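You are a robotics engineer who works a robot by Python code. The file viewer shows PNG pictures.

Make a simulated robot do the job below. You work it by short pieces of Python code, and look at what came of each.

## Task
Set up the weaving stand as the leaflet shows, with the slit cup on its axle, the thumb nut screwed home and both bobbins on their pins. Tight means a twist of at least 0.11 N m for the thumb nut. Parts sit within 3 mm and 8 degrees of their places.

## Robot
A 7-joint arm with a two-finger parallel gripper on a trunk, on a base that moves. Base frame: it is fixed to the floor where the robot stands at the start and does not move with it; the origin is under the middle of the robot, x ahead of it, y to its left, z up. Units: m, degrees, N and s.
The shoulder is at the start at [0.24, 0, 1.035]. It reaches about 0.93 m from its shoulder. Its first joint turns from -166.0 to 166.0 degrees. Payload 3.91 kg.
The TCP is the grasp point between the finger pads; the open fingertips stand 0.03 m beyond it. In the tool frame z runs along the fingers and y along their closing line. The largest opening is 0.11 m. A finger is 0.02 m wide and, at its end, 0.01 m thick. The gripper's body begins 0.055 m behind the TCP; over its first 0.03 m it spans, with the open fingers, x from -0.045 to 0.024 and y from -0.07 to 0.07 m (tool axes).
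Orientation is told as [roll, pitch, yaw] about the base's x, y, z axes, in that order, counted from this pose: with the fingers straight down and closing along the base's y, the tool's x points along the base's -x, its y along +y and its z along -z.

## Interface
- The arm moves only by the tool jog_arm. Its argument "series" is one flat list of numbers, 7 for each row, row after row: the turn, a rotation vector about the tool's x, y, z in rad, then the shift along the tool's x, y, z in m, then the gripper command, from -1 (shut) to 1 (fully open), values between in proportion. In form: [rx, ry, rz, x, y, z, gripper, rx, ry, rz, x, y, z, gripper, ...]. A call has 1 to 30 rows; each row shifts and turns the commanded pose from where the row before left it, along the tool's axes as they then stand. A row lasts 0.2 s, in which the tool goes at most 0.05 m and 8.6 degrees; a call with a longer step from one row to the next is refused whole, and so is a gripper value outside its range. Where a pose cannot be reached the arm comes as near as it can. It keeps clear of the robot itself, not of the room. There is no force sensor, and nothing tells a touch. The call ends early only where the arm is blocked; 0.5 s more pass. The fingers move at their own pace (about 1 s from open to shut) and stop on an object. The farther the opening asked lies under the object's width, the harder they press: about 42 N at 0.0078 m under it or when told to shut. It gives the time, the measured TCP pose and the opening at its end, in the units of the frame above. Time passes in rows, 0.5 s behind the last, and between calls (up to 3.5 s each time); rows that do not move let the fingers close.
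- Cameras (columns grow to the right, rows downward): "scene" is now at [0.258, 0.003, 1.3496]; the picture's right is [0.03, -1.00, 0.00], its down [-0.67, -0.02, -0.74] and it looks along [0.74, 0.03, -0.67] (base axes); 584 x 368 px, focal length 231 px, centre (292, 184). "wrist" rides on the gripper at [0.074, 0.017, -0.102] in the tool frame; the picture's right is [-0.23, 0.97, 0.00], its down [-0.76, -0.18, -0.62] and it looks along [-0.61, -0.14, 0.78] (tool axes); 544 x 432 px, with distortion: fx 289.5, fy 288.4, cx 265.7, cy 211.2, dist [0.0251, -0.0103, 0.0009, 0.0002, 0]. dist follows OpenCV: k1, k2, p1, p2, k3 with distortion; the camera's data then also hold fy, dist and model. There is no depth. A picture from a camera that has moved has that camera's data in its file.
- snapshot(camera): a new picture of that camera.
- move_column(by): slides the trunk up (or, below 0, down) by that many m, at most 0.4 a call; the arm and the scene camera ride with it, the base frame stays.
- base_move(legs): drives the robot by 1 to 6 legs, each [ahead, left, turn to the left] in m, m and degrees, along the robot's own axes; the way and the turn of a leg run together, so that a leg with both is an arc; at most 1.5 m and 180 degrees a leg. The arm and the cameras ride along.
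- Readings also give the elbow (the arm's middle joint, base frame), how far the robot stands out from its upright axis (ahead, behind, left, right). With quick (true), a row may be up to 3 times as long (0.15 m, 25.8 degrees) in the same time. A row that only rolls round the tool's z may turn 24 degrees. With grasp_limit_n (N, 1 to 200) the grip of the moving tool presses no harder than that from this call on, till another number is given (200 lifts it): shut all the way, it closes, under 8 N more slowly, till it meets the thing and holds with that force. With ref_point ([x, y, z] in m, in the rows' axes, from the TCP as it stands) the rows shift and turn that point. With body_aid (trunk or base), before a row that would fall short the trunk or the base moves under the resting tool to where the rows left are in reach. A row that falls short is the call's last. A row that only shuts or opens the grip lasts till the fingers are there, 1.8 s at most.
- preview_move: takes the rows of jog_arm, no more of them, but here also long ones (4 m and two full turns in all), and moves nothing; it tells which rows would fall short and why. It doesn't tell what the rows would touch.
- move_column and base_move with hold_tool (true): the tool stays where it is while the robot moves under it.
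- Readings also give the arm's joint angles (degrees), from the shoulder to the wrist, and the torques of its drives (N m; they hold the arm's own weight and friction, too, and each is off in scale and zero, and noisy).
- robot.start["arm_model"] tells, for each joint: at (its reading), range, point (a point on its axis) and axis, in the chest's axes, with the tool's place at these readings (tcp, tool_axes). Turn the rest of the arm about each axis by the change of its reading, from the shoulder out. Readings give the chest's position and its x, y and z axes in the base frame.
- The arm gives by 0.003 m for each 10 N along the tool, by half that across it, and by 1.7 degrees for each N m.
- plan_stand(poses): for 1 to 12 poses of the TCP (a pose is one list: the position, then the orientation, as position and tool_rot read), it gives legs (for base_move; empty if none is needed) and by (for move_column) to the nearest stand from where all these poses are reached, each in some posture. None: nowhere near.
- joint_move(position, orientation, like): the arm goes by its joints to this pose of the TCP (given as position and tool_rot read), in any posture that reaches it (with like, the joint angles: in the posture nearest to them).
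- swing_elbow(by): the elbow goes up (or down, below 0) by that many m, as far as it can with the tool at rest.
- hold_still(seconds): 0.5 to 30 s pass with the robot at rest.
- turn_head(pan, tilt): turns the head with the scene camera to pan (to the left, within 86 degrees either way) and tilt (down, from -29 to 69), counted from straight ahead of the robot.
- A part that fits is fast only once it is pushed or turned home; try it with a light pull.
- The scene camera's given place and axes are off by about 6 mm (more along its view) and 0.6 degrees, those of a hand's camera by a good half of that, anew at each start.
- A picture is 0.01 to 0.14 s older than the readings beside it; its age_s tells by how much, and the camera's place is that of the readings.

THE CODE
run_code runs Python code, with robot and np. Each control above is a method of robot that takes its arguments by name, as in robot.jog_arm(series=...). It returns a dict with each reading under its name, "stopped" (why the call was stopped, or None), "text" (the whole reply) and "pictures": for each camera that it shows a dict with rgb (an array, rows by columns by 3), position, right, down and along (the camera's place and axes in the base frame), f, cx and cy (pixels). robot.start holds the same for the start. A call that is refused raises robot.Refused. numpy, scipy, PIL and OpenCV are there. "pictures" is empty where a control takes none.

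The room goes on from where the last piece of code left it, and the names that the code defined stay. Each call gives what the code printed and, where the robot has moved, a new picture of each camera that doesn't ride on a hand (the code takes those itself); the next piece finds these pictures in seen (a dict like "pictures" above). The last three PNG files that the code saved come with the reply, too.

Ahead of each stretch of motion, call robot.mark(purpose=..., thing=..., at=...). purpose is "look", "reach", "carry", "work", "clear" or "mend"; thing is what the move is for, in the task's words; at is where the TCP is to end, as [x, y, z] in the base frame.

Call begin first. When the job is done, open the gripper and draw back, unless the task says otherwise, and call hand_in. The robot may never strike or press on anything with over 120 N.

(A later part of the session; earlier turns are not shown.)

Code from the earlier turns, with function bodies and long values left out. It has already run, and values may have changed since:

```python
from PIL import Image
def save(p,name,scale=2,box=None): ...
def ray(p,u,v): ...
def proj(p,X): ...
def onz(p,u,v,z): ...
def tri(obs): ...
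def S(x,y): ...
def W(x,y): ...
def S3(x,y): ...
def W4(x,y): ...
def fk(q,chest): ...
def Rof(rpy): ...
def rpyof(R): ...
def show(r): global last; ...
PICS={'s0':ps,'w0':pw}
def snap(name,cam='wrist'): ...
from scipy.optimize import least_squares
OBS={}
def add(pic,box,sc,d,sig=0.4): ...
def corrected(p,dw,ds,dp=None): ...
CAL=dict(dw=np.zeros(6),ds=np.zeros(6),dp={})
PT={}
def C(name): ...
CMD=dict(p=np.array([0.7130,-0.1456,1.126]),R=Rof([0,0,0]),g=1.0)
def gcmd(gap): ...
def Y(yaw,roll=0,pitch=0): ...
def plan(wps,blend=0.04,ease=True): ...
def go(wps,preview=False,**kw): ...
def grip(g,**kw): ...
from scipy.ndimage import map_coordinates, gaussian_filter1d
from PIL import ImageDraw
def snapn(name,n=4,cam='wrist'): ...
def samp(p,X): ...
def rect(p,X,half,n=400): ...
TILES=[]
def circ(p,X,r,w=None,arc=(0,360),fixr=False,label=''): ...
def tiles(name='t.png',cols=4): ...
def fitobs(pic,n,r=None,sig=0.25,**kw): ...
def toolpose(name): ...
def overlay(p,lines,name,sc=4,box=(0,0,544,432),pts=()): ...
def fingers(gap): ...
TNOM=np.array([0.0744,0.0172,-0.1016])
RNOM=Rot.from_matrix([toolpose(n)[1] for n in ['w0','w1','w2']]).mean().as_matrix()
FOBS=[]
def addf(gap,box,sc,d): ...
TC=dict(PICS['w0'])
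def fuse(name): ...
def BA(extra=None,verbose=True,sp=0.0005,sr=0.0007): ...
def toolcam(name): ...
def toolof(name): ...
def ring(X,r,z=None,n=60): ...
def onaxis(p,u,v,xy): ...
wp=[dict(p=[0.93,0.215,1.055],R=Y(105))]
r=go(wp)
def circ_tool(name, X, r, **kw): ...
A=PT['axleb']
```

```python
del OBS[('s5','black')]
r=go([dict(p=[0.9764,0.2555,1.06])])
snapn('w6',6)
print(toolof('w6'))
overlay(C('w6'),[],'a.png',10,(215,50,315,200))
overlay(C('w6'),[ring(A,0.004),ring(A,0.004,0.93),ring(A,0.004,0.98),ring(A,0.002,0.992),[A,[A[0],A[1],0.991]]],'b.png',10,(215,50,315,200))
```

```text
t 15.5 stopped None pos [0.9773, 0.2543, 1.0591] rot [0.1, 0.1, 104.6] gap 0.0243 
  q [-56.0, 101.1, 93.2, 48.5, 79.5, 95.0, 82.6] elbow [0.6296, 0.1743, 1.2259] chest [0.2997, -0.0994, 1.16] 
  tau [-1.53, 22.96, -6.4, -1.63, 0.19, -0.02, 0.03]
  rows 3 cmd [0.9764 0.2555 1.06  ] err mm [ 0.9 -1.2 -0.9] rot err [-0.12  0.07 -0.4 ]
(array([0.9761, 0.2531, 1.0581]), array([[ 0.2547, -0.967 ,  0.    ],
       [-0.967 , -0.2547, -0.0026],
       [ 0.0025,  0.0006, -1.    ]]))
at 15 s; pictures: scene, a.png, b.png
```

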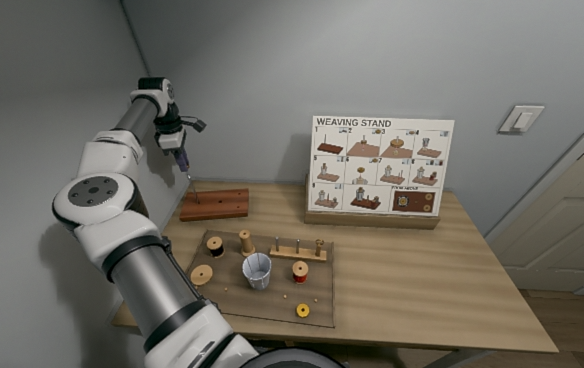

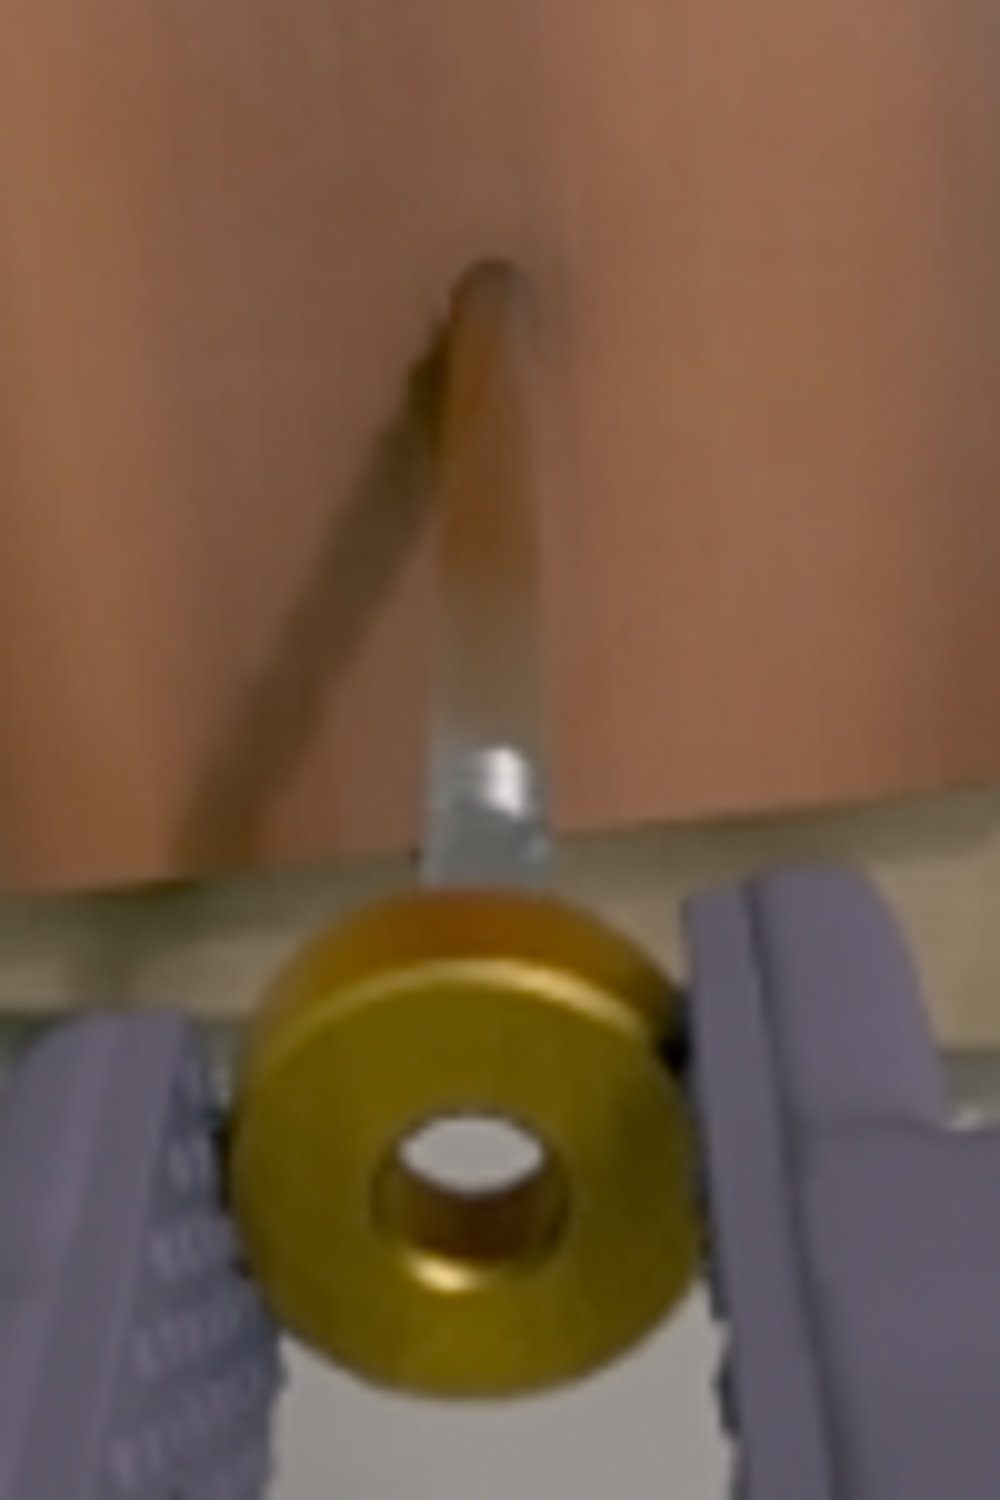

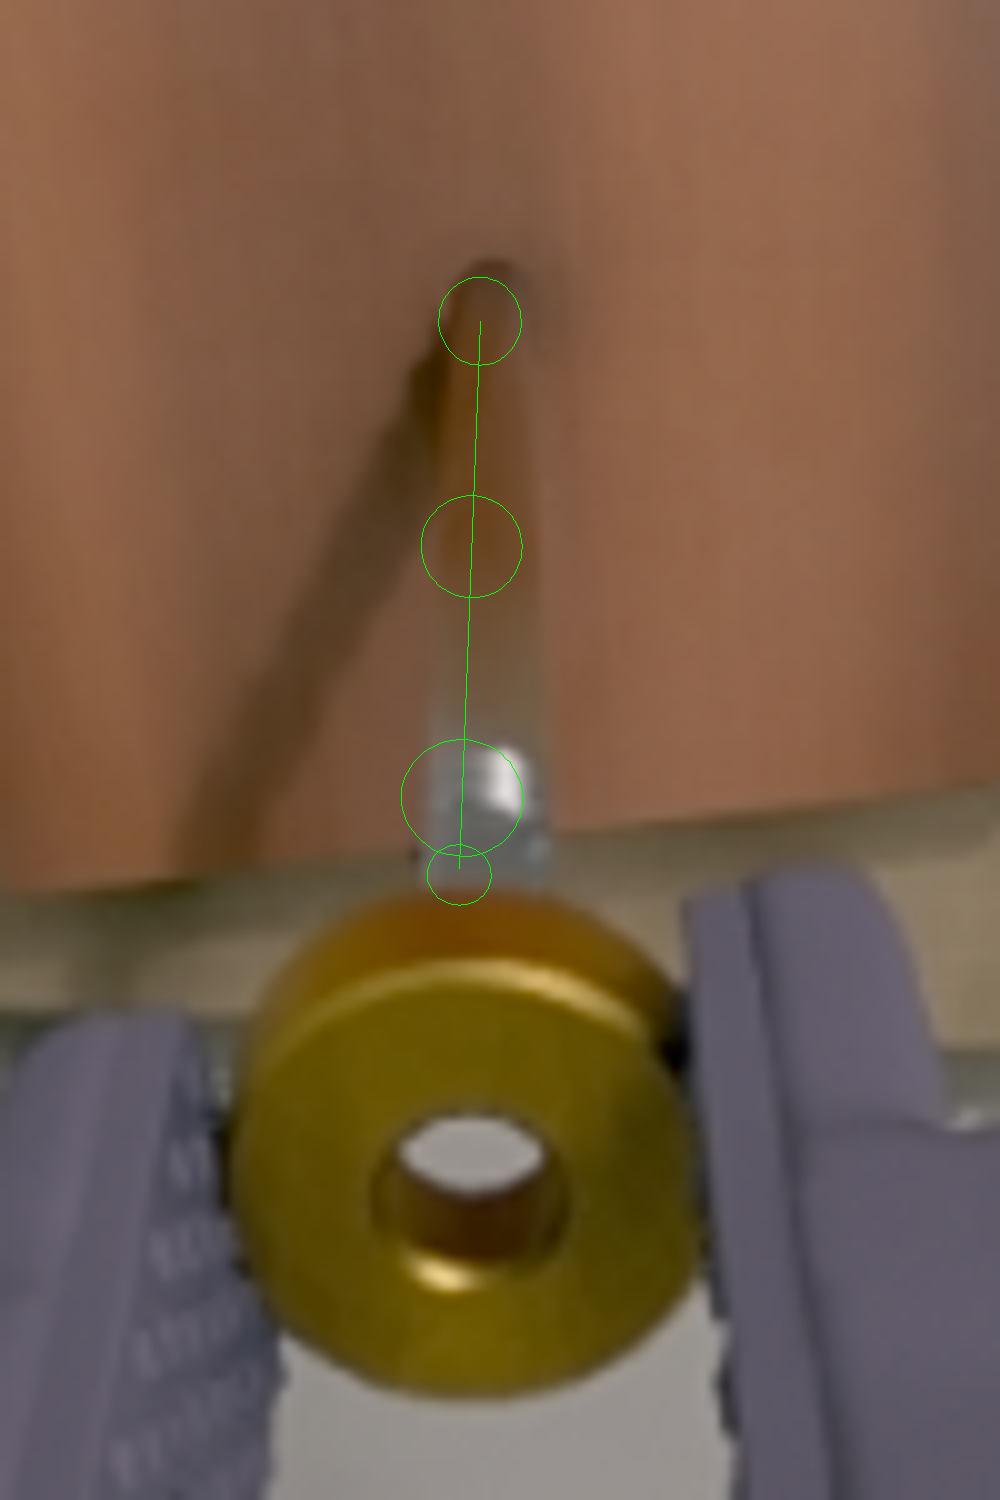

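```python
for n in ['w0','w1','w2','w3','w4','w5','w6']:
    p=PICS[n];fuse(n);Rc=np.stack([p['right'],p['down'],p['along']],1)
    tc=p['rawpos']-Rc@RNOM.T@TNOM
    f_=fk(p['q'],np.array(p['chest']))[0] if 'q' in p else np.zeros(3)
    print(n,'tcp',p['tcp'],'cam-tcp',np.round((tc-p['tcp'])*1000,1),'fk-tcp',np.round((f_-p['tcp'])*1000,1),'dp',np.round(CAL['dp'].get(n,np.zeros(6))*1000,1),'rot',np.round(rpyof(Rc@RNOM.T),2),p['rot'])
for i in range(3):
    s=robot.snapshot(camera='wrist');p=s['pictures']['wrist'];print(p['position'],p['along'],p['age_s'],[k for k in s])
print(PICS['w6']['rawpos'],PICS['w6']['along'])
```

```text
w0 tcp [ 0.5526 -0.0456  1.1254] cam-tcp [-0.3 -0.  -0.2] fk-tcp [ -552.6    45.6 -1125.4] dp [ 0.1  0.1  0.1  0.1 -0.2  0. ] rot [-0.   -0.   -0.03] [0. 0. 0.]
w1 tcp [ 0.7139 -0.1454  1.1257] cam-tcp [-1.8 -0.1 -0.3] fk-tcp [-1.9 -0.2  0.7] dp [-0.3  0.1 -0.1 -0.   0.2 -0.1] rot [0.   0.01 0.02] [0. 0. 0.]
w2 tcp [0.7163 0.0715 1.0188] cam-tcp [-1.2  0.9 -0.3] fk-tcp [-0.8 -0.2  0.9] dp [ 0.9 -0.4 -0.2 -0.2 -0.2 -0.1] rot [  0.2   -0.21 104.81] [  0.2  -0.2 104.8]
w3 tcp [0.7163 0.0705 0.9145] cam-tcp [-0.5  1.1 -0.1] fk-tcp [-1.5  0.8  0.3] dp [ 0.1  0.3 -0.3 -0.2  0.1  0.3] rot [  0.05  -0.17 104.82] [  0.1  -0.1 104.8]
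w4 tcp [0.7163 0.0724 0.8793] cam-tcp [-1.3  0.9 -1.6] fk-tcp [-1.6 -0.4  0.4] dp [-0.4 -0.4  0.2  0.1 -0.  -0. ] rot [ -0.02   0.06 104.85] [  0.    0.  104.6]
w5 tcp [0.9315 0.2143 1.0551] cam-tcp [-0.6 -0.3  0.4] fk-tcp [-0.5  0.4  0. ] dp [-0.1  0.2  0.2  0.1  0.1 -0.1] rot [ -0.01   0.04 104.71] [  0.    0.  104.6]
w6 tcp [0.9773 0.2543 1.0591] cam-tcp [-1.2 -1.2 -1. ] fk-tcp [-0.1 -0.2  0.7] dp [0. 0. 0. 0. 0. 0.] rot [  0.04   0.14 104.75] [  0.1   0.1 104.6]
[0.9784 0.177  1.1599] [-0.018   0.6212 -0.7834] 0.078 ['stopped', 'text', 'taken', 'pictures']
[0.9784 0.177  1.1599] [-0.018   0.6212 -0.7834] 0.078 ['stopped', 'text', 'taken', 'pictures']
[0.9784 0.177  1.1599] [-0.018   0.6212 -0.7834] 0.078 ['stopped', 'text', 'taken', 'pictures']
[0.9784 0.177  1.1599] [-0.018   0.6212 -0.7834]
at 15 s; pictures: none, as the robot has not moved
```

```python
overlay(C('w6'),[],'a.png',4,(130,0,500,220))
overlay(C('w5'),[],'b.png',4,(80,0,544,220))
overlay(C('w2'),[],'c.png',8,(0,170,140,300))
```

```text
at 15 s; pictures: a.png, b.png, c.png
```

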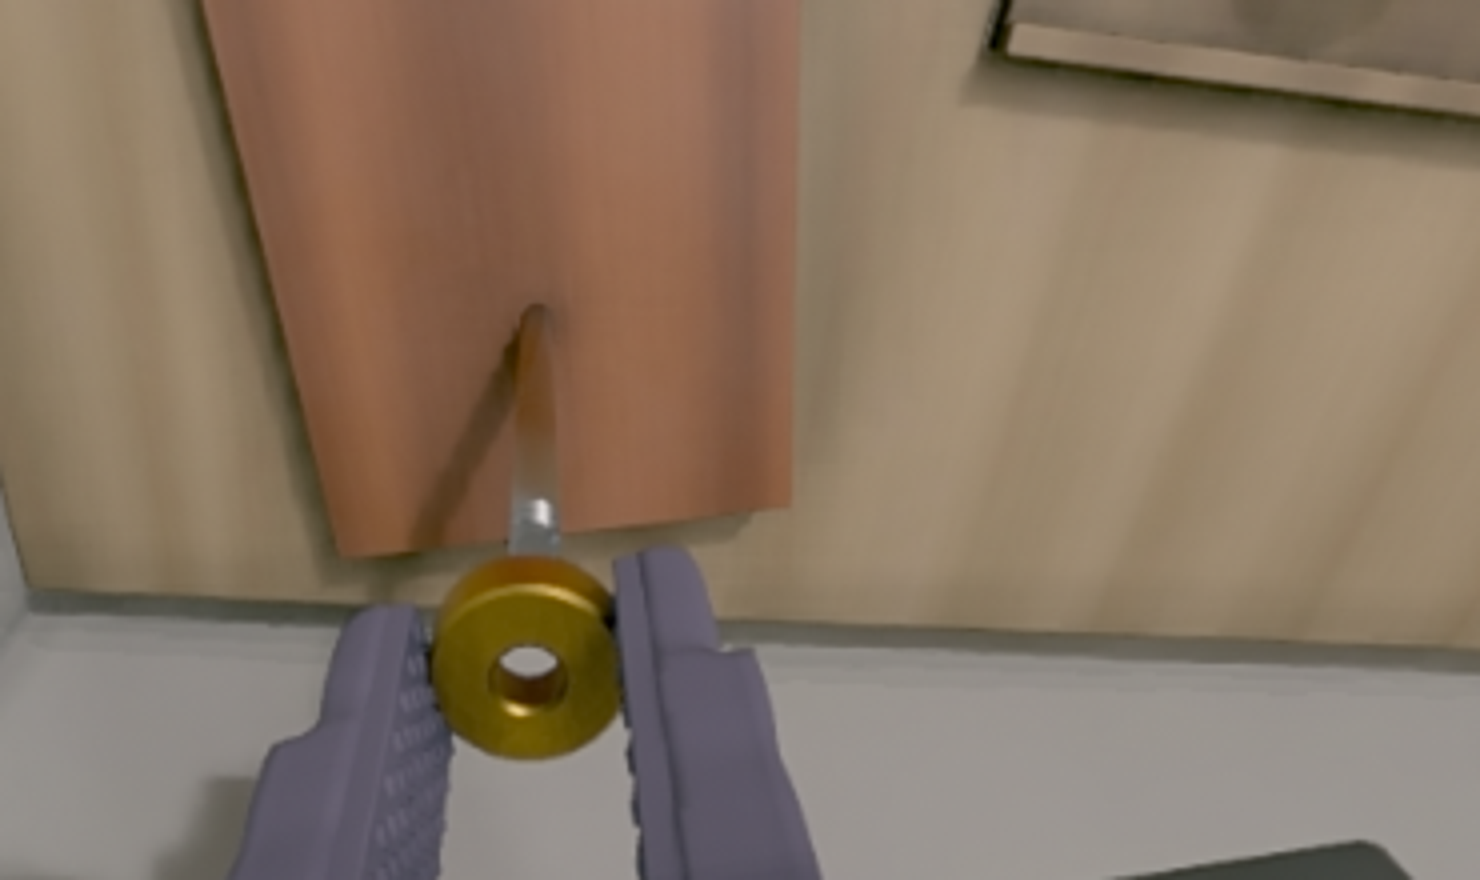

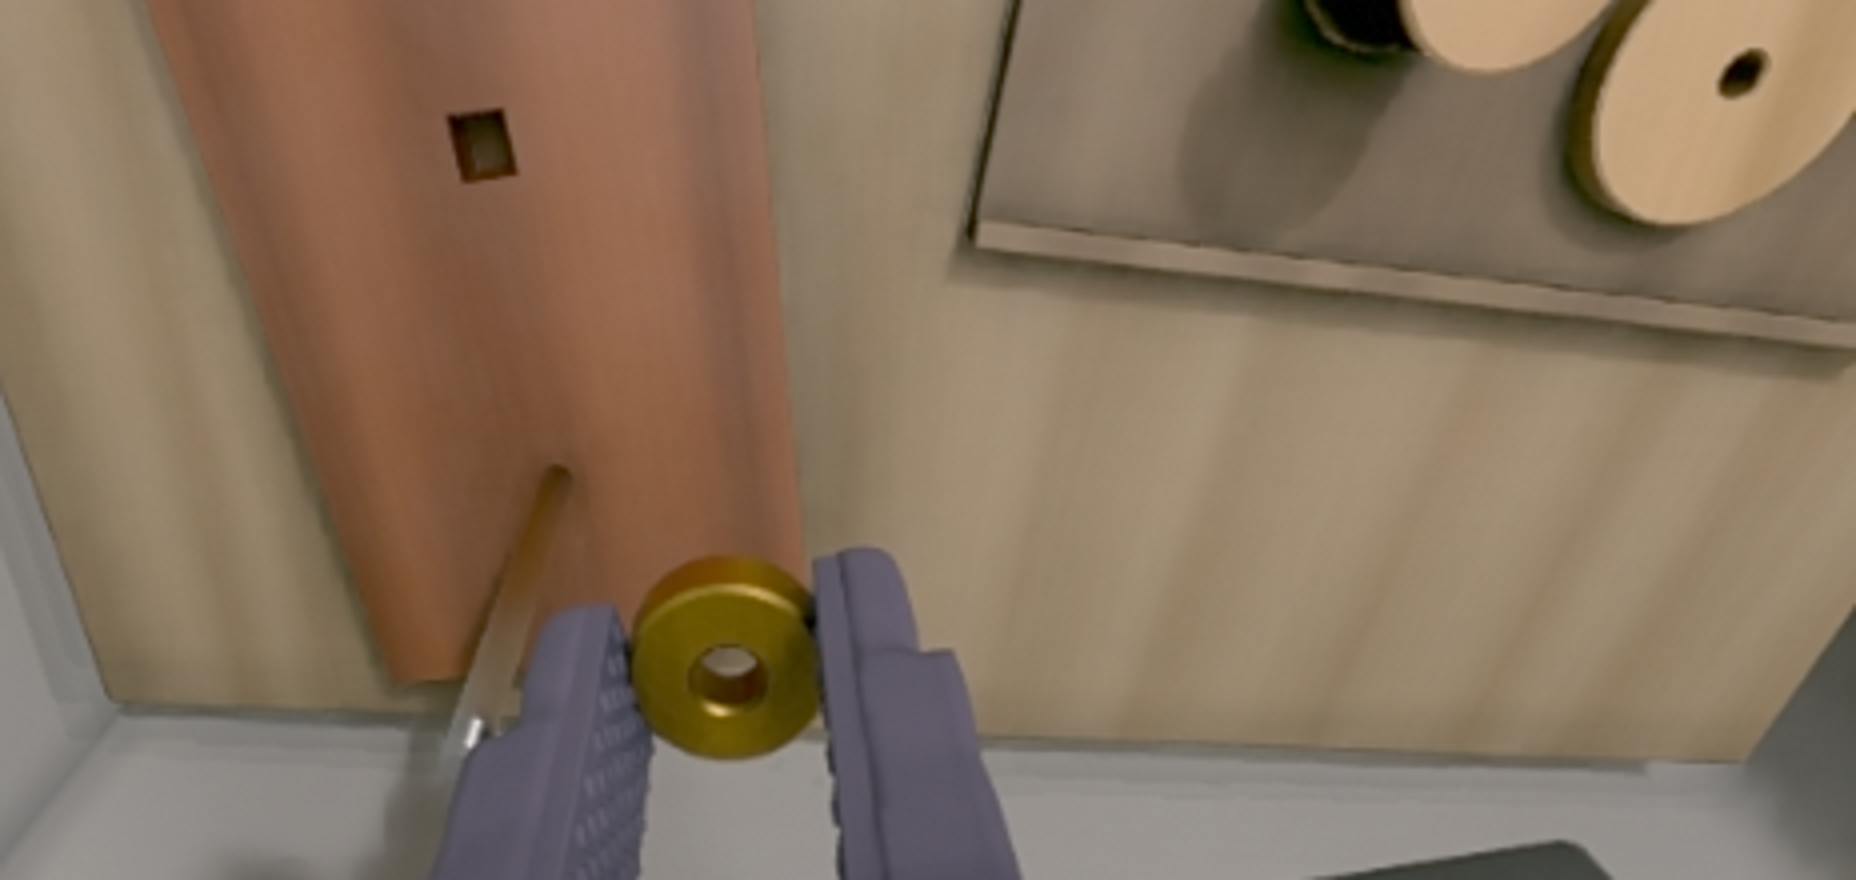

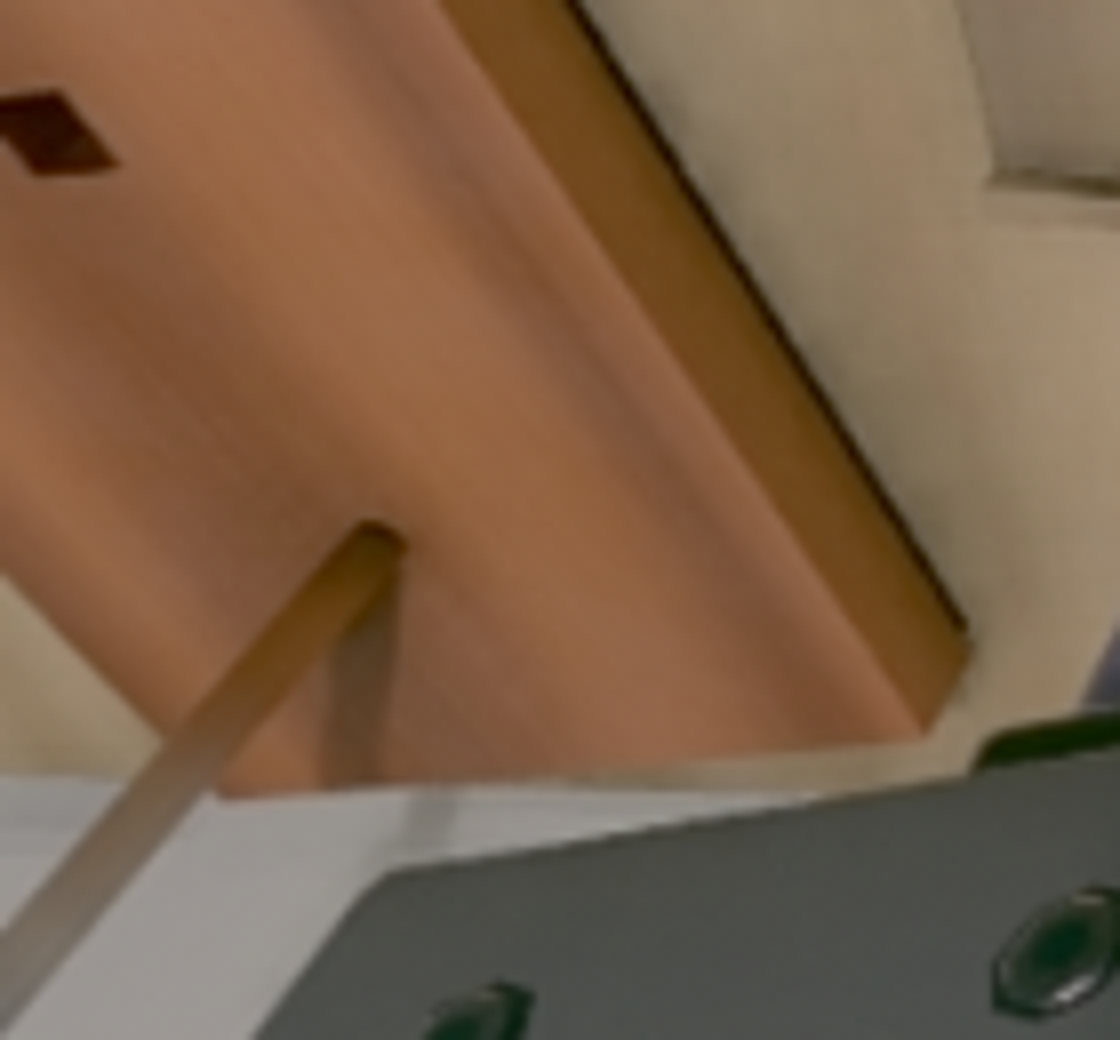

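```python
add('w6',(130,0),4,dict(bBL=(341,556),bFL=(790,506),tabBL=(28,589),trayBL2=(1007,54)),0.4)
add('w6',(215,50),10,dict(axleb=(491,302)),0.4)
add('w5',(80,0),4,dict(bBL=(393,682),tabBL=(108,701),trayBL2=(975,246)),0.4)
add('w2',(0,170),8,dict(bBL=(220,799),bFL=(922,738),axleb=(375,545),sq=(46,133)),0.4)
add('s5',(165,150),10,dict(bFL=(148,680),bBL=(220,428),bBR=(834,384),bFR=(828,628)),0.6)
add('s1',(155,130),7,dict(bFL=(82,428),bBL=(146,257),bBR=(626,231),bFR=(619,397)),0.6)
def rod(p,xy,r,z0,z1,label='',vert=np.array([0,0,1.])):
    o=np.array(p['position']);d=np.r_[np.array(xy)-o[:2],0];d/=np.linalg.norm(d);l=np.array([-d[1],d[0],0])
    zs=np.linspace(z1,z0,100);ss=np.linspace(-2.5*r,2.5*r,201)
    P=np.r_[xy,0]+zs[:,None,None]*vert+ss[None,:,None]*l
    I=samp(p,P);g=np.linalg.norm(gaussian_filter1d(gaussian_filter1d(I,2,axis=0),2,axis=1,order=1),axis=2);g/=g.max(1,keepdims=True)
    gm=g.mean(0);iL=35+gm[35:85].argmax();iR=115+gm[115:165].argmax()
    c=(ss[iL]+ss[iR])/2;rr=(ss[iR]-ss[iL])/2
    J=(I-I.min())/(np.ptp(I)+1e-6)*255
    im=Image.fromarray(J.astype(np.uint8)).resize((400,400),Image.BICUBIC);dr=ImageDraw.Draw(im)
    for i in (iL,iR): dr.line([i*2,0,i*2,40],fill=(0,255,0));dr.line([i*2,360,i*2,400],fill=(0,255,0));dr.line([i*2,190,i*2,210],fill=(0,255,0))
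    dr.text((4,4),'%s c=%.2f r=%.2f'%(label,c*1000,rr*1000),fill=(255,0,0));TILES.append(im)
    X=np.r_[xy,(z0+z1)/2]+c*l
    return X,rr,proj(p,X)[0]
LOBS={}
import inspect
def BA(extra=None,verbose=True,sp=0.0006,sr=0.0008):
    from collections import Counter
    cnt=Counter(n for _,n in OBS); names=[n for n in cnt if cnt[n]>=2]
    pics=sorted({p for p,n in OBS if n in names}|{k[0] for k in LOBS})
    for p in pics: fuse(p)
    X0=[PT[n] if n in PT else tri([(PICS[p],*OBS[(p,m)][:2]) for p,m in OBS if m==n])[0] for n in names]
    x0=np.r_[CAL['dw'],CAL['ds'],np.concatenate([CAL['dp'].get(p,np.zeros(6)) for p in pics]),np.ravel(X0),CAL.get('fg',[0.01,0.03,0])]
    idx={p:[(names.index(n),OBS[(pp,n)]) for pp,n in OBS if pp==p and n in names] for p in pics};F=np.array(FOBS);m=12+6*len(pics)
    lid={p:[(names.index(k[1]),v) for k,v in LOBS.items() if k[0]==p] for p in pics}
    def camres(p,dw,ds,dp,X):
        c=corrected(PICS[p],dw,ds,dp);out=[];raw=[]
        if idx[p]:
            I=[i for i,_ in idx[p]];o=np.array([o for _,o in idx[p]]);e=proj(c,X[I])-o[:,:2];out.append((e/o[:,2:]).ravel());raw+=[((p,names[i]),ee) for i,ee in zip(I,e)]
        for i,(u,v,z,sg) in lid[p]:
            a,b=proj(c,np.array([[X[i,0],X[i,1],z],[X[i,0],X[i,1],z+0.005]]));t=(b-a)/np.linalg.norm(b-a);e=(u-a[0])*t[1]-(v-a[1])*t[0];out.append([e/sg]);raw.append(((p,names[i],'line'),np.array([e])))
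        return np.concatenate(out),raw
    def rest(x,det=False):
        dw,ds=x[:6],x[6:12];dp=x[12:m].reshape(-1,6);X=x[m:-3].reshape(-1,3);a,zt,dg=x[-3:]
        res=[dw[:3]/0.003,dw[3:]/0.006,ds[:3]/0.005,ds[3:]/0.01,(dp[:,:3]/sp).ravel(),(dp[:,3:]/sr).ravel(),[(a-.01)/.001,(zt-.03)/.001,dg/0.0003]]
        e=proj(corrected(TC,dw,ds),np.stack([F[:,0]*a,F[:,1]+np.sign(F[:,1])*dg,0*F[:,0]+zt],1))-F[:,2:];res.append(e.ravel()/0.6)
        if extra: res.append(np.ravel(extra(dict(zip(names,X)))))
        return np.concatenate(res)
    def one(x,k): return camres(pics[k],x[:6],x[6:12],x[12+6*k:18+6*k],x[m:-3].reshape(-1,3))
    def f(x): return np.concatenate([rest(x)]+[one(x,k)[0] for k in range(len(pics))])
    def jac(x):
        h=1e-6;blocks=[]
        def blk(fn,cols):
            f0=fn(x);J=np.zeros((len(f0),len(x)))
            for c in cols: y=x.copy();y[c]+=h;J[:,c]=(fn(y)-f0)/h
            return J
        blocks.append(blk(rest,range(len(x))))
        for k,p in enumerate(pics):
            I={i for i,_ in idx[p]}|{i for i,_ in lid[p]}
            blocks.append(blk(lambda y:one(y,k)[0],list(range(12))+list(range(12+6*k,18+6*k))+[m+3*i+j for i in I for j in range(3)]))
        return np.vstack(blocks)
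    s=least_squares(f,x0,jac=jac,loss='soft_l1',x_scale=1e-3,max_nfev=25,ftol=1e-5);x=s.x
    cov=np.linalg.inv(s.jac.T@s.jac);sd=np.sqrt(np.diag(cov))
    CAL['dw'],CAL['ds']=x[:6],x[6:12];CAL['dp']=dict(zip(pics,x[12:m].reshape(-1,6)));CAL['fg']=x[-3:]
    PT.update(dict(zip(names,x[m:-3].reshape(-1,3))));SD=dict(zip(names,sd[m:-3].reshape(-1,3)))
    print('dw',x[:6],'+-',sd[:6],'cost',round(s.cost,1))
    if verbose:
        for n in names:
            if verbose is True or n in verbose: print(n,PT[n],np.round(SD[n]*1000,1))
    print('bad',{kk:np.round(v,1) for k in range(len(pics)) for kk,v in one(x,k)[1] if np.linalg.norm(v)>1.2})
def flat(P):
    z=np.array([P[n][2] for n in ['axleb','sq','h1','h2','bBL','bFL','bBR','bFR'] if n in P]);return np.r_[(z-z.mean())/0.0003,(P['pin1b'][2]-P['pin2b'][2])/0.0003]
BA(extra=flat,verbose=['axleb'])
def rodobs(pic,n,r,z0,z1,sg=0.3):
    X,rr,uv=rod(C(pic),PT[n][:2],r,z0,z1,pic);LOBS[(pic,n,z0)]=(*uv,X[2],sg);print(pic,X,round(rr*1000,2))
rodobs('w6','axleb',0.004,0.965,0.99);rodobs('w6','axleb',0.004,0.92,0.96);rodobs('w5','axleb',0.004,0.935,0.975);rodobs('w2','axleb',0.004,0.89,0.93)
tiles()
BA(extra=flat,verbose=['axleb','sq','h1','h2','bBL','bFL','bBR','bFR','tabBL','disc'])
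def intool(name,X):
    t,R=toolof(name);return R.T@(np.array(X)-t)
A=PT['axleb'];print(toolof('w6'),intool('w6',[A[0],A[1],0.99]),CAL['dp']['w6'],CAL['dp']['w5'])
```

```text
dw [ 0.002   0.0035 -0.0015  0.0002  0.0005 -0.005 ] +- [0.0003 0.0007 0.0011 0.0019 0.0018 0.0014] cost 27.3
axleb [0.9775 0.255  0.8625] [0.6 0.8 1.6]
bad {}
w6 [0.9777 0.255  0.9775] 3.1
w6 [0.9769 0.255  0.94  ] 3.85
w5 [0.9769 0.2552 0.955 ] 4.15
w2 [0.9774 0.2551 0.91  ] 3.9
dw [ 0.0019  0.0034 -0.0015 -0.0001  0.0008 -0.005 ] +- [0.0003 0.0007 0.0011 0.0019 0.0017 0.0014] cost 30.6
disc [0.7158 0.1599 0.8573] [0.4 0.5 1.4]
axleb [0.9773 0.2551 0.8627] [0.6 0.8 1.6]
sq [0.9881 0.1802 0.8624] [0.6 0.7 1.5]
h1 [1.0316 0.1182 0.8625] [1.8 1.3 1.6]
h2 [0.9642 0.1086 0.8625] [1.6 1.1 1.6]
bBL [1.0296 0.3176 0.8624] [0.8 1.  1.6]
bFL [0.9079 0.2989 0.8624] [0.6 0.9 1.5]
tabBL [1.1286 0.3415 0.8403] [3.3 3.4 6.1]
bBR [1.0613 0.0897 0.8625] [3.1 1.9 1.6]
bFR [0.9388 0.0696 0.8625] [2.2 1.6 1.6]
bad {}
(array([0.9768, 0.2538, 1.0587]), array([[ 0.2546, -0.967 ,  0.0002],
       [-0.967 , -0.2546, -0.0025],
       [ 0.0025,  0.0004, -1.    ]])) [-0.0013 -0.0007  0.0687] [ 0.0001  0.0001  0.0001  0.0001 -0.0002 -0.0001] [-0.0002 -0.      0.0001  0.      0.0006 -0.0002]
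at 15 s; pictures: t.png
```

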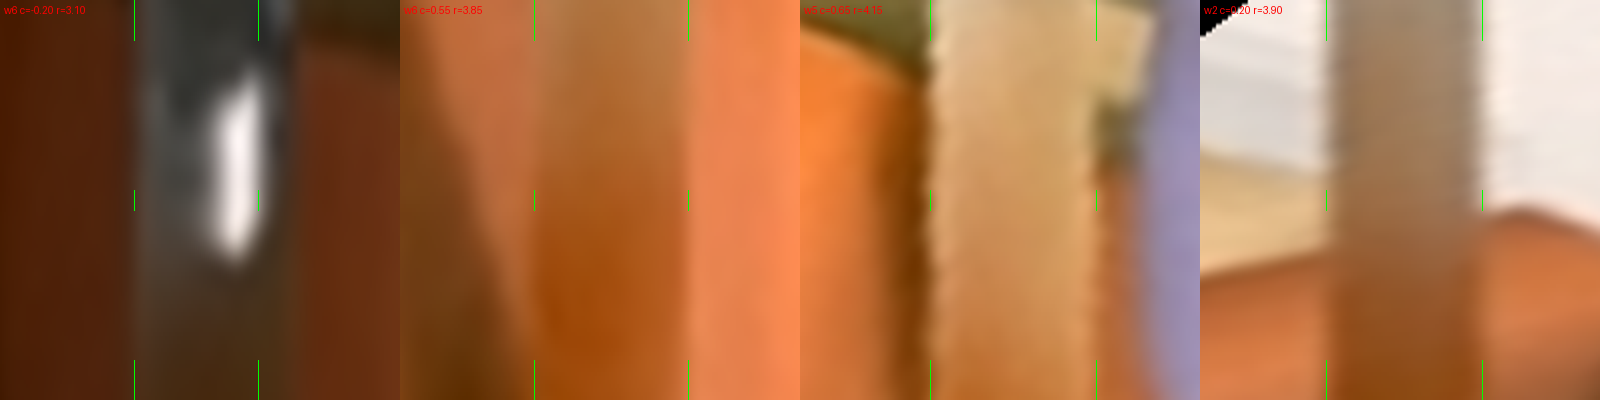

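```python
uv=proj(C('w6'),[0.9767,0.255,0.9775])[0];LOBS[('w6','axleb',0.965)]=(*uv,0.9775,0.3)
BA(extra=flat,verbose=['axleb'])
A=PT['axleb'];e=intool('w6',[A[0],A[1],0.99]);print(e)
t,R=toolof('w6');tipnow=t+R@[0,-0.0002,0.03];d=np.r_[A[:2]-tipnow[:2],0];print('shift',d)
base=CMD['p']+d
r=go([dict(p=[base[0],base[1],1.034],v=0.02,b=0),dict(p=[base[0],base[1],1.013],v=0.005)])
snapn('w7');overlay(C('w7'),[],'a.png',8,(205,70,325,220));print(toolof('w7'))
```

```text
dw [ 0.0018  0.0034 -0.0014 -0.0003  0.0018 -0.0047] +- [0.0003 0.0007 0.0011 0.0019 0.0017 0.0014] cost 29.1
axleb [0.9769 0.255  0.8628] [0.6 0.8 1.6]
bad {}
[-0.0013 -0.0002  0.0686]
shift [-0.0003  0.0012  0.    ]
t 17.2 stopped None pos [0.9776, 0.2531, 1.0127] rot [0.2, 0.2, 104.6] gap 0.0243 
  q [-57.2, 97.6, 94.6, 51.0, 80.9, 91.3, 81.7] elbow [0.6236, 0.1806, 1.2053] chest [0.2995, -0.0997, 1.16] 
  tau [-3.41, 22.12, -6.08, -2.56, 1.06, -0.29, 0.05]
  rows 8 cmd [0.9761 0.2567 1.013 ] err mm [ 1.5 -3.6 -0.3] rot err [-0.24  0.14 -0.4 ]
(array([0.9766, 0.2544, 1.0115]), array([[ 0.2535, -0.9673,  0.0008],
       [-0.9673, -0.2535, -0.0051],
       [ 0.0051,  0.0005, -1.    ]]))
at 17 s; pictures: scene, a.png
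```

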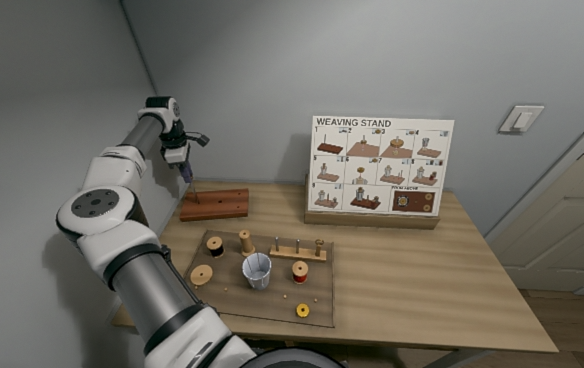

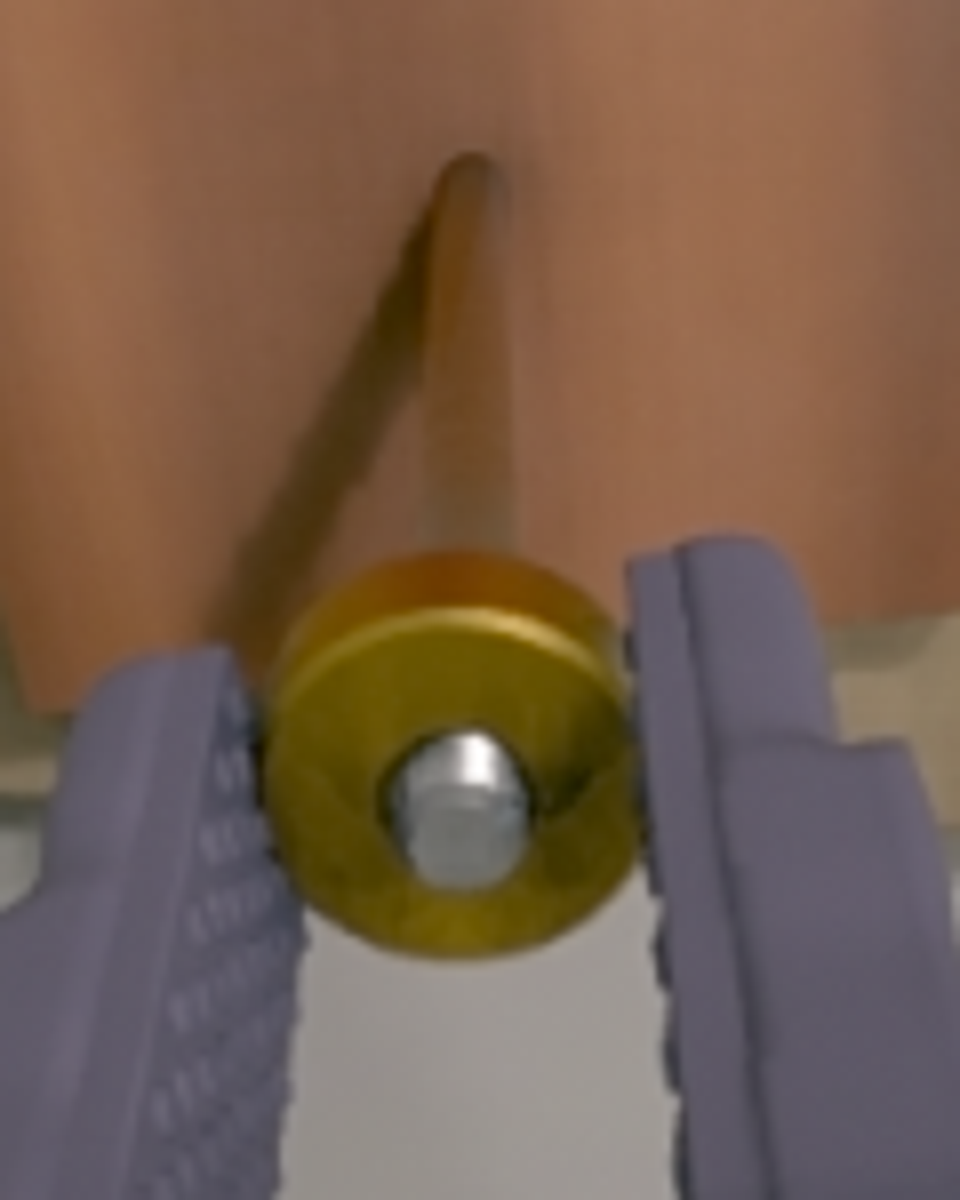

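```python
add('w7',(205,70),8,dict(axleb=(467,192),bBL=(30,712)),0.4)
rodobs('w7','axleb',0.004,0.915,0.94)
tc=toolcam('w7');print('tip in tool',onaxis(tc,205+463.5/8-.5,70+838.5/8-.5,[0,0]))
BA(extra=flat,verbose=['axleb']);A=PT['axleb']
print(intool('w7',[A[0],A[1],0.985]),toolof('w7'),CAL['dp']['w7'])
print(circ_tool('w7',[0,0,0.0228],0.0127));print(circ_tool('w7',[0,0,0.0228],0.0052,arc=(-100,100)))
print(circ_tool('w6',[0,0,0.0228],0.0127));print(circ_tool('w6',[0,0,0.0228],0.0052,w=0.0006))
tiles()
```

```text
w7 [0.9781 0.255  0.9275] 5.25
tip in tool [-0.0001  0.0002  0.0178]
dw [ 0.0019  0.0034 -0.0014 -0.0002  0.001  -0.0041] +- [0.0003 0.0007 0.0011 0.0019 0.0017 0.0014] cost 34.8
axleb [0.9773 0.2547 0.8626] [0.6 0.7 1.6]
bad {}
[-0.0001 -0.001   0.0273] (array([0.9764, 0.2545, 1.0123]), array([[ 0.2535, -0.9673,  0.0008],
       [-0.9673, -0.2535, -0.0049],
       [ 0.0049,  0.0005, -1.    ]])) [-0.0007  0.0007  0.0002  0.0002  0.     -0.0001]
(array([ 0.0002, -0.0003,  0.0228]), np.float64(0.012778513218095443), array([261.347 , 168.9023]))
(array([0.0009, 0.0003, 0.0228]), np.float64(0.0034222013584520187), array([262.1649, 167.5312]))
(array([ 0.0002, -0.0003,  0.0228]), np.float64(0.01276643412193663), array([261.3336, 168.9319]))
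(array([-0.0005, -0.0004,  0.0228]), np.float64(0.005016914933791808), array([261.5587, 170.2055]))
at 17 s; pictures: t.png
```

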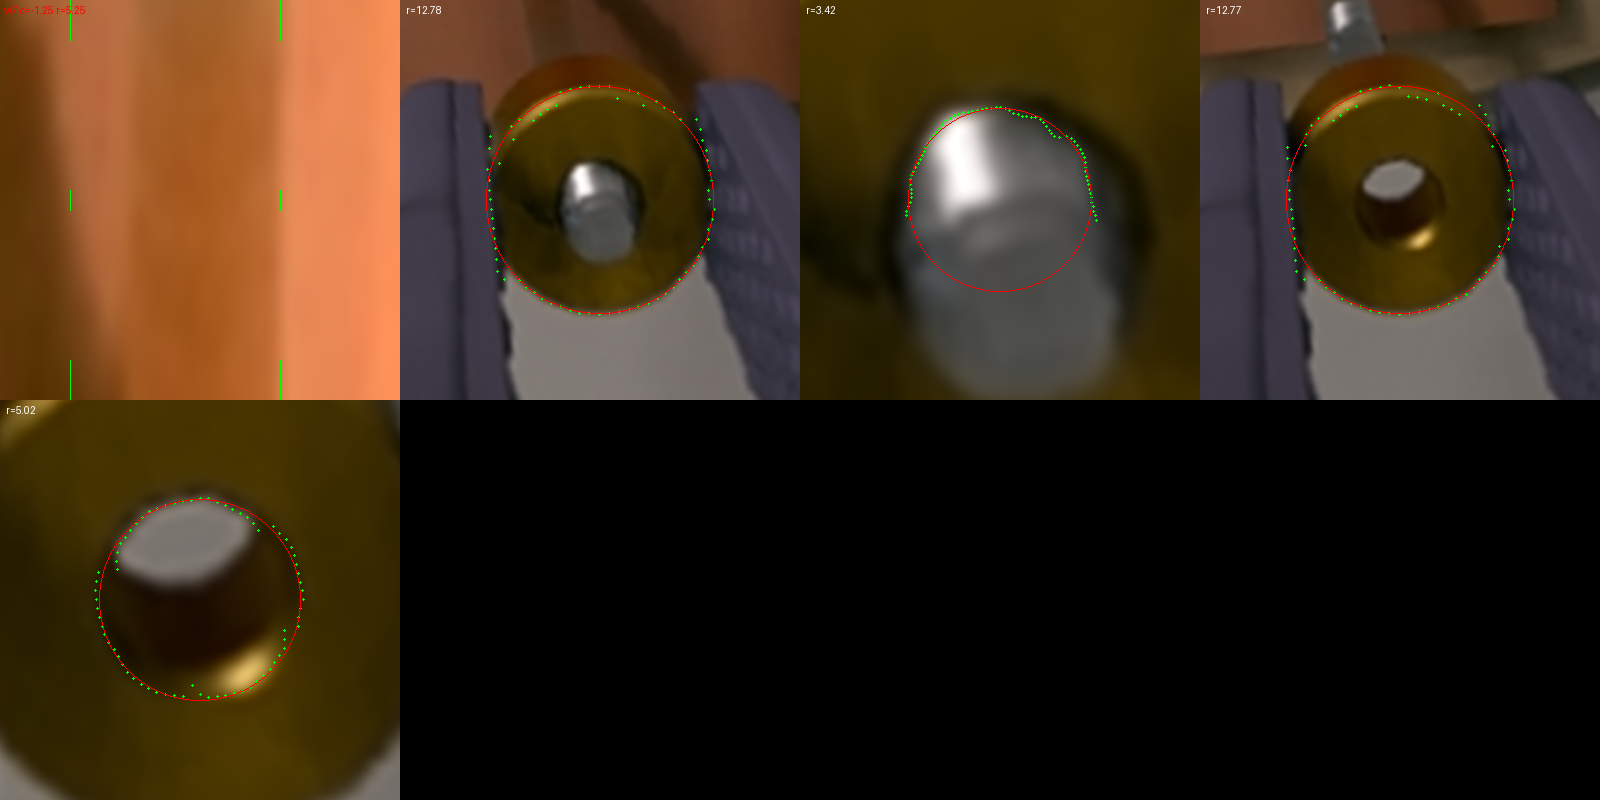

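```python
uv=proj(C('w7'),[0.9765,0.255,0.9275])[0];del LOBS[('w7','axleb',0.915)]
r=go([dict(p=[0.9761,0.2561,0.948],v=0.02)])
robot.mark(purpose='clear',thing='brass washer',at=[0.976,0.256,1.04])
r=grip(gcmd(0.045))
snapn('w8');overlay(C('w8'),[],'a.png',6,(180,60,350,240));print(toolof('w8'))
```

```text
t 18.6 stopped None pos [0.9765, 0.2545, 0.947] rot [0.1, 0.1, 104.7] gap 0.0243 
  q [-57.6, 92.8, 97.0, 52.4, 83.4, 86.2, 80.8] elbow [0.6247, 0.1837, 1.1714] chest [0.2996, -0.0994, 1.16] 
  tau [-2.93, 22.69, -6.7, -2.19, 0.79, -0.25, 0.06]
  rows 5 cmd [0.9761 0.2561 0.948 ] err mm [ 0.4 -1.6 -1. ] rot err [-0.12  0.07 -0.3 ]
t 19.3 stopped None pos [0.9761, 0.2554, 0.9469] rot [0.1, 0.1, 104.7] gap 0.0455 
  q [-57.6, 92.7, 97.0, 52.2, 83.4, 86.2, 81.0] elbow [0.6247, 0.1837, 1.1714] chest [0.2996, -0.0993, 1.16] 
  tau [-0.99, 22.66, -7.1, -1.09, 0.13, 0.01, 0.04]
  err mm [ 0.  -0.7 -1.1]
(array([0.9751, 0.2557, 0.9466]), array([[ 0.2552, -0.9669,  0.0002],
       [-0.9669, -0.2552, -0.0027],
       [ 0.0027,  0.0005, -1.    ]]))
at 19 s; pictures: scene, a.png
```

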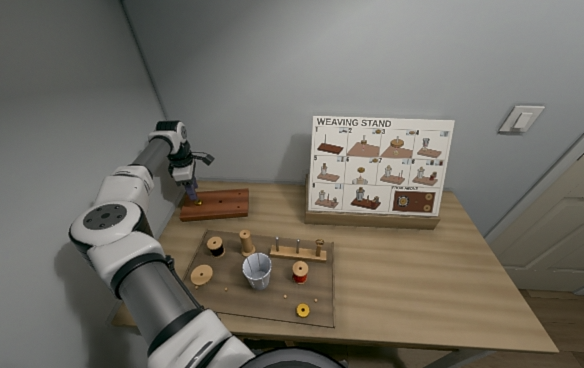

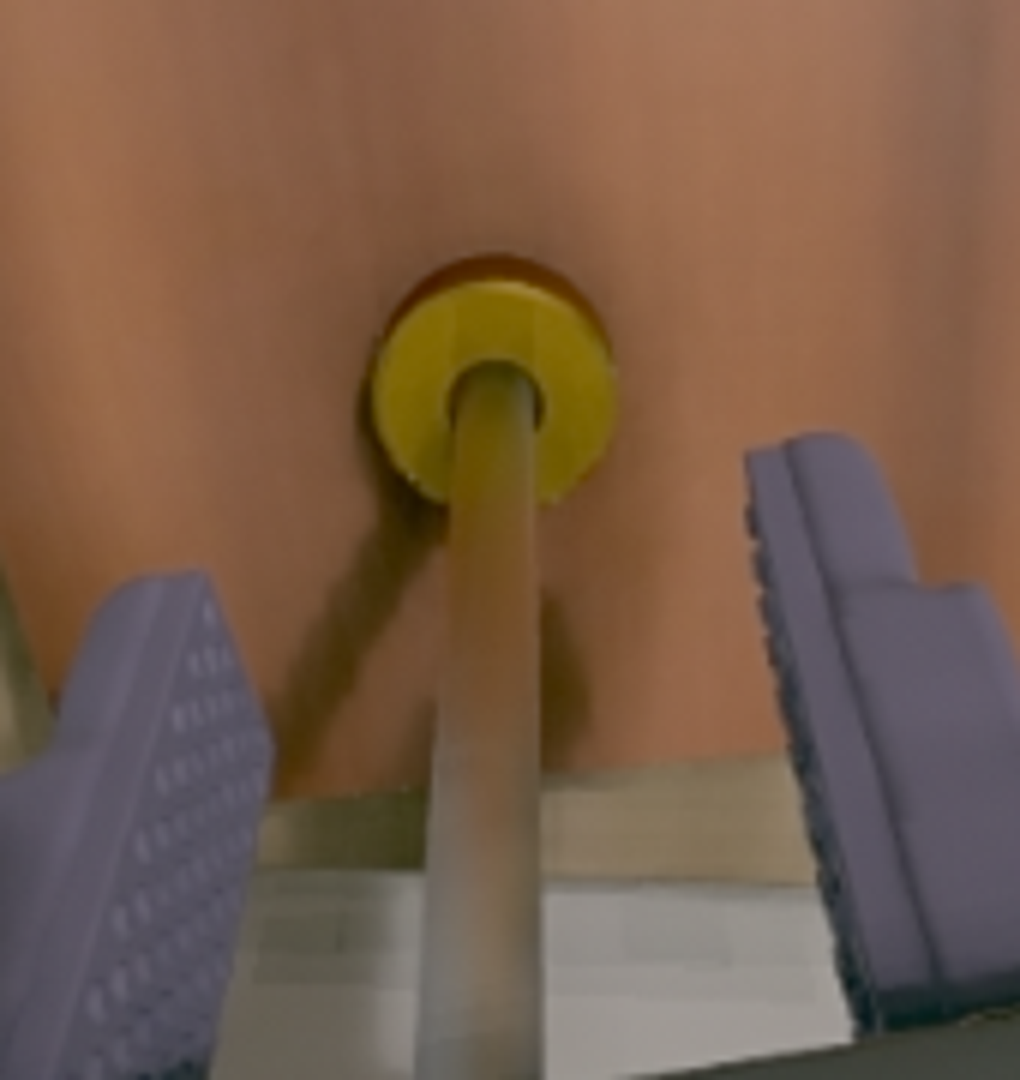

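```python
A=PT['axleb'];fuse('w8')
X,rr,uv=circ(C('w8'),[A[0],A[1],0.8708],0.0127);print(X,rr,intool('w8',X));t,R=toolof('w8');print('axle - tip',X[:2]-(t+R@[0,0,0.03])[:2])
X,rr,uv=circ(C('w8'),[A[0],A[1],0.8708],0.005,arc=(180,360),w=0.0008);print(X,rr,intool('w8',X))
X,rr,uv=rod(C('w8'),A[:2],0.004,0.915,0.945);print(X,rr,intool('w8',X))
tiles()
robot.mark(purpose='reach',thing='wooden disc',at=[0.716,0.160,0.879])
wp=[dict(p=[0.9761,0.250,1.04],b=0.02),dict(p=[0.76,0.175,1.0],R=Y(120),g=gcmd(0.074),b=0.06),dict(p=[0.7152,0.161,0.92],v=0.035)]
go(wp,preview=True)
r=go(wp)
snapn('w9');overlay(C('w9'),[],'a.png',2.5)
```

```text
[0.9762 0.2548 0.8708] 0.013066965489164065 [ 0.0007 -0.0005  0.0759]
axle - tip [ 0.0007 -0.0006]
[0.9761 0.2553 0.8708] 0.005290872457366282 [ 0.0002 -0.0005  0.0759]
[0.976  0.2547 0.93  ] 0.00415 [ 0.0009 -0.0002  0.0167]
12 rows every row is in reach
t 22.4 stopped None pos [0.7163, 0.1612, 0.9197] rot [-0.3, -0.2, 120.0] gap 0.0745 
  q [-99.5, 97.4, 99.7, 122.1, 89.1, 77.7, 38.1] elbow [0.3746, 0.2599, 1.1966] chest [0.2996, -0.0994, 1.16] 
  tau [-0.94, 13.81, -8.43, -0.86, 0.08, 0.05, 0.08]
  rows 12 cmd [0.7152 0.161  0.92  ] err mm [ 1.1  0.2 -0.3] rot err [ 0.32 -0.16 -0.  ]
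at 22 s; pictures: scene, t.png, a.png
```

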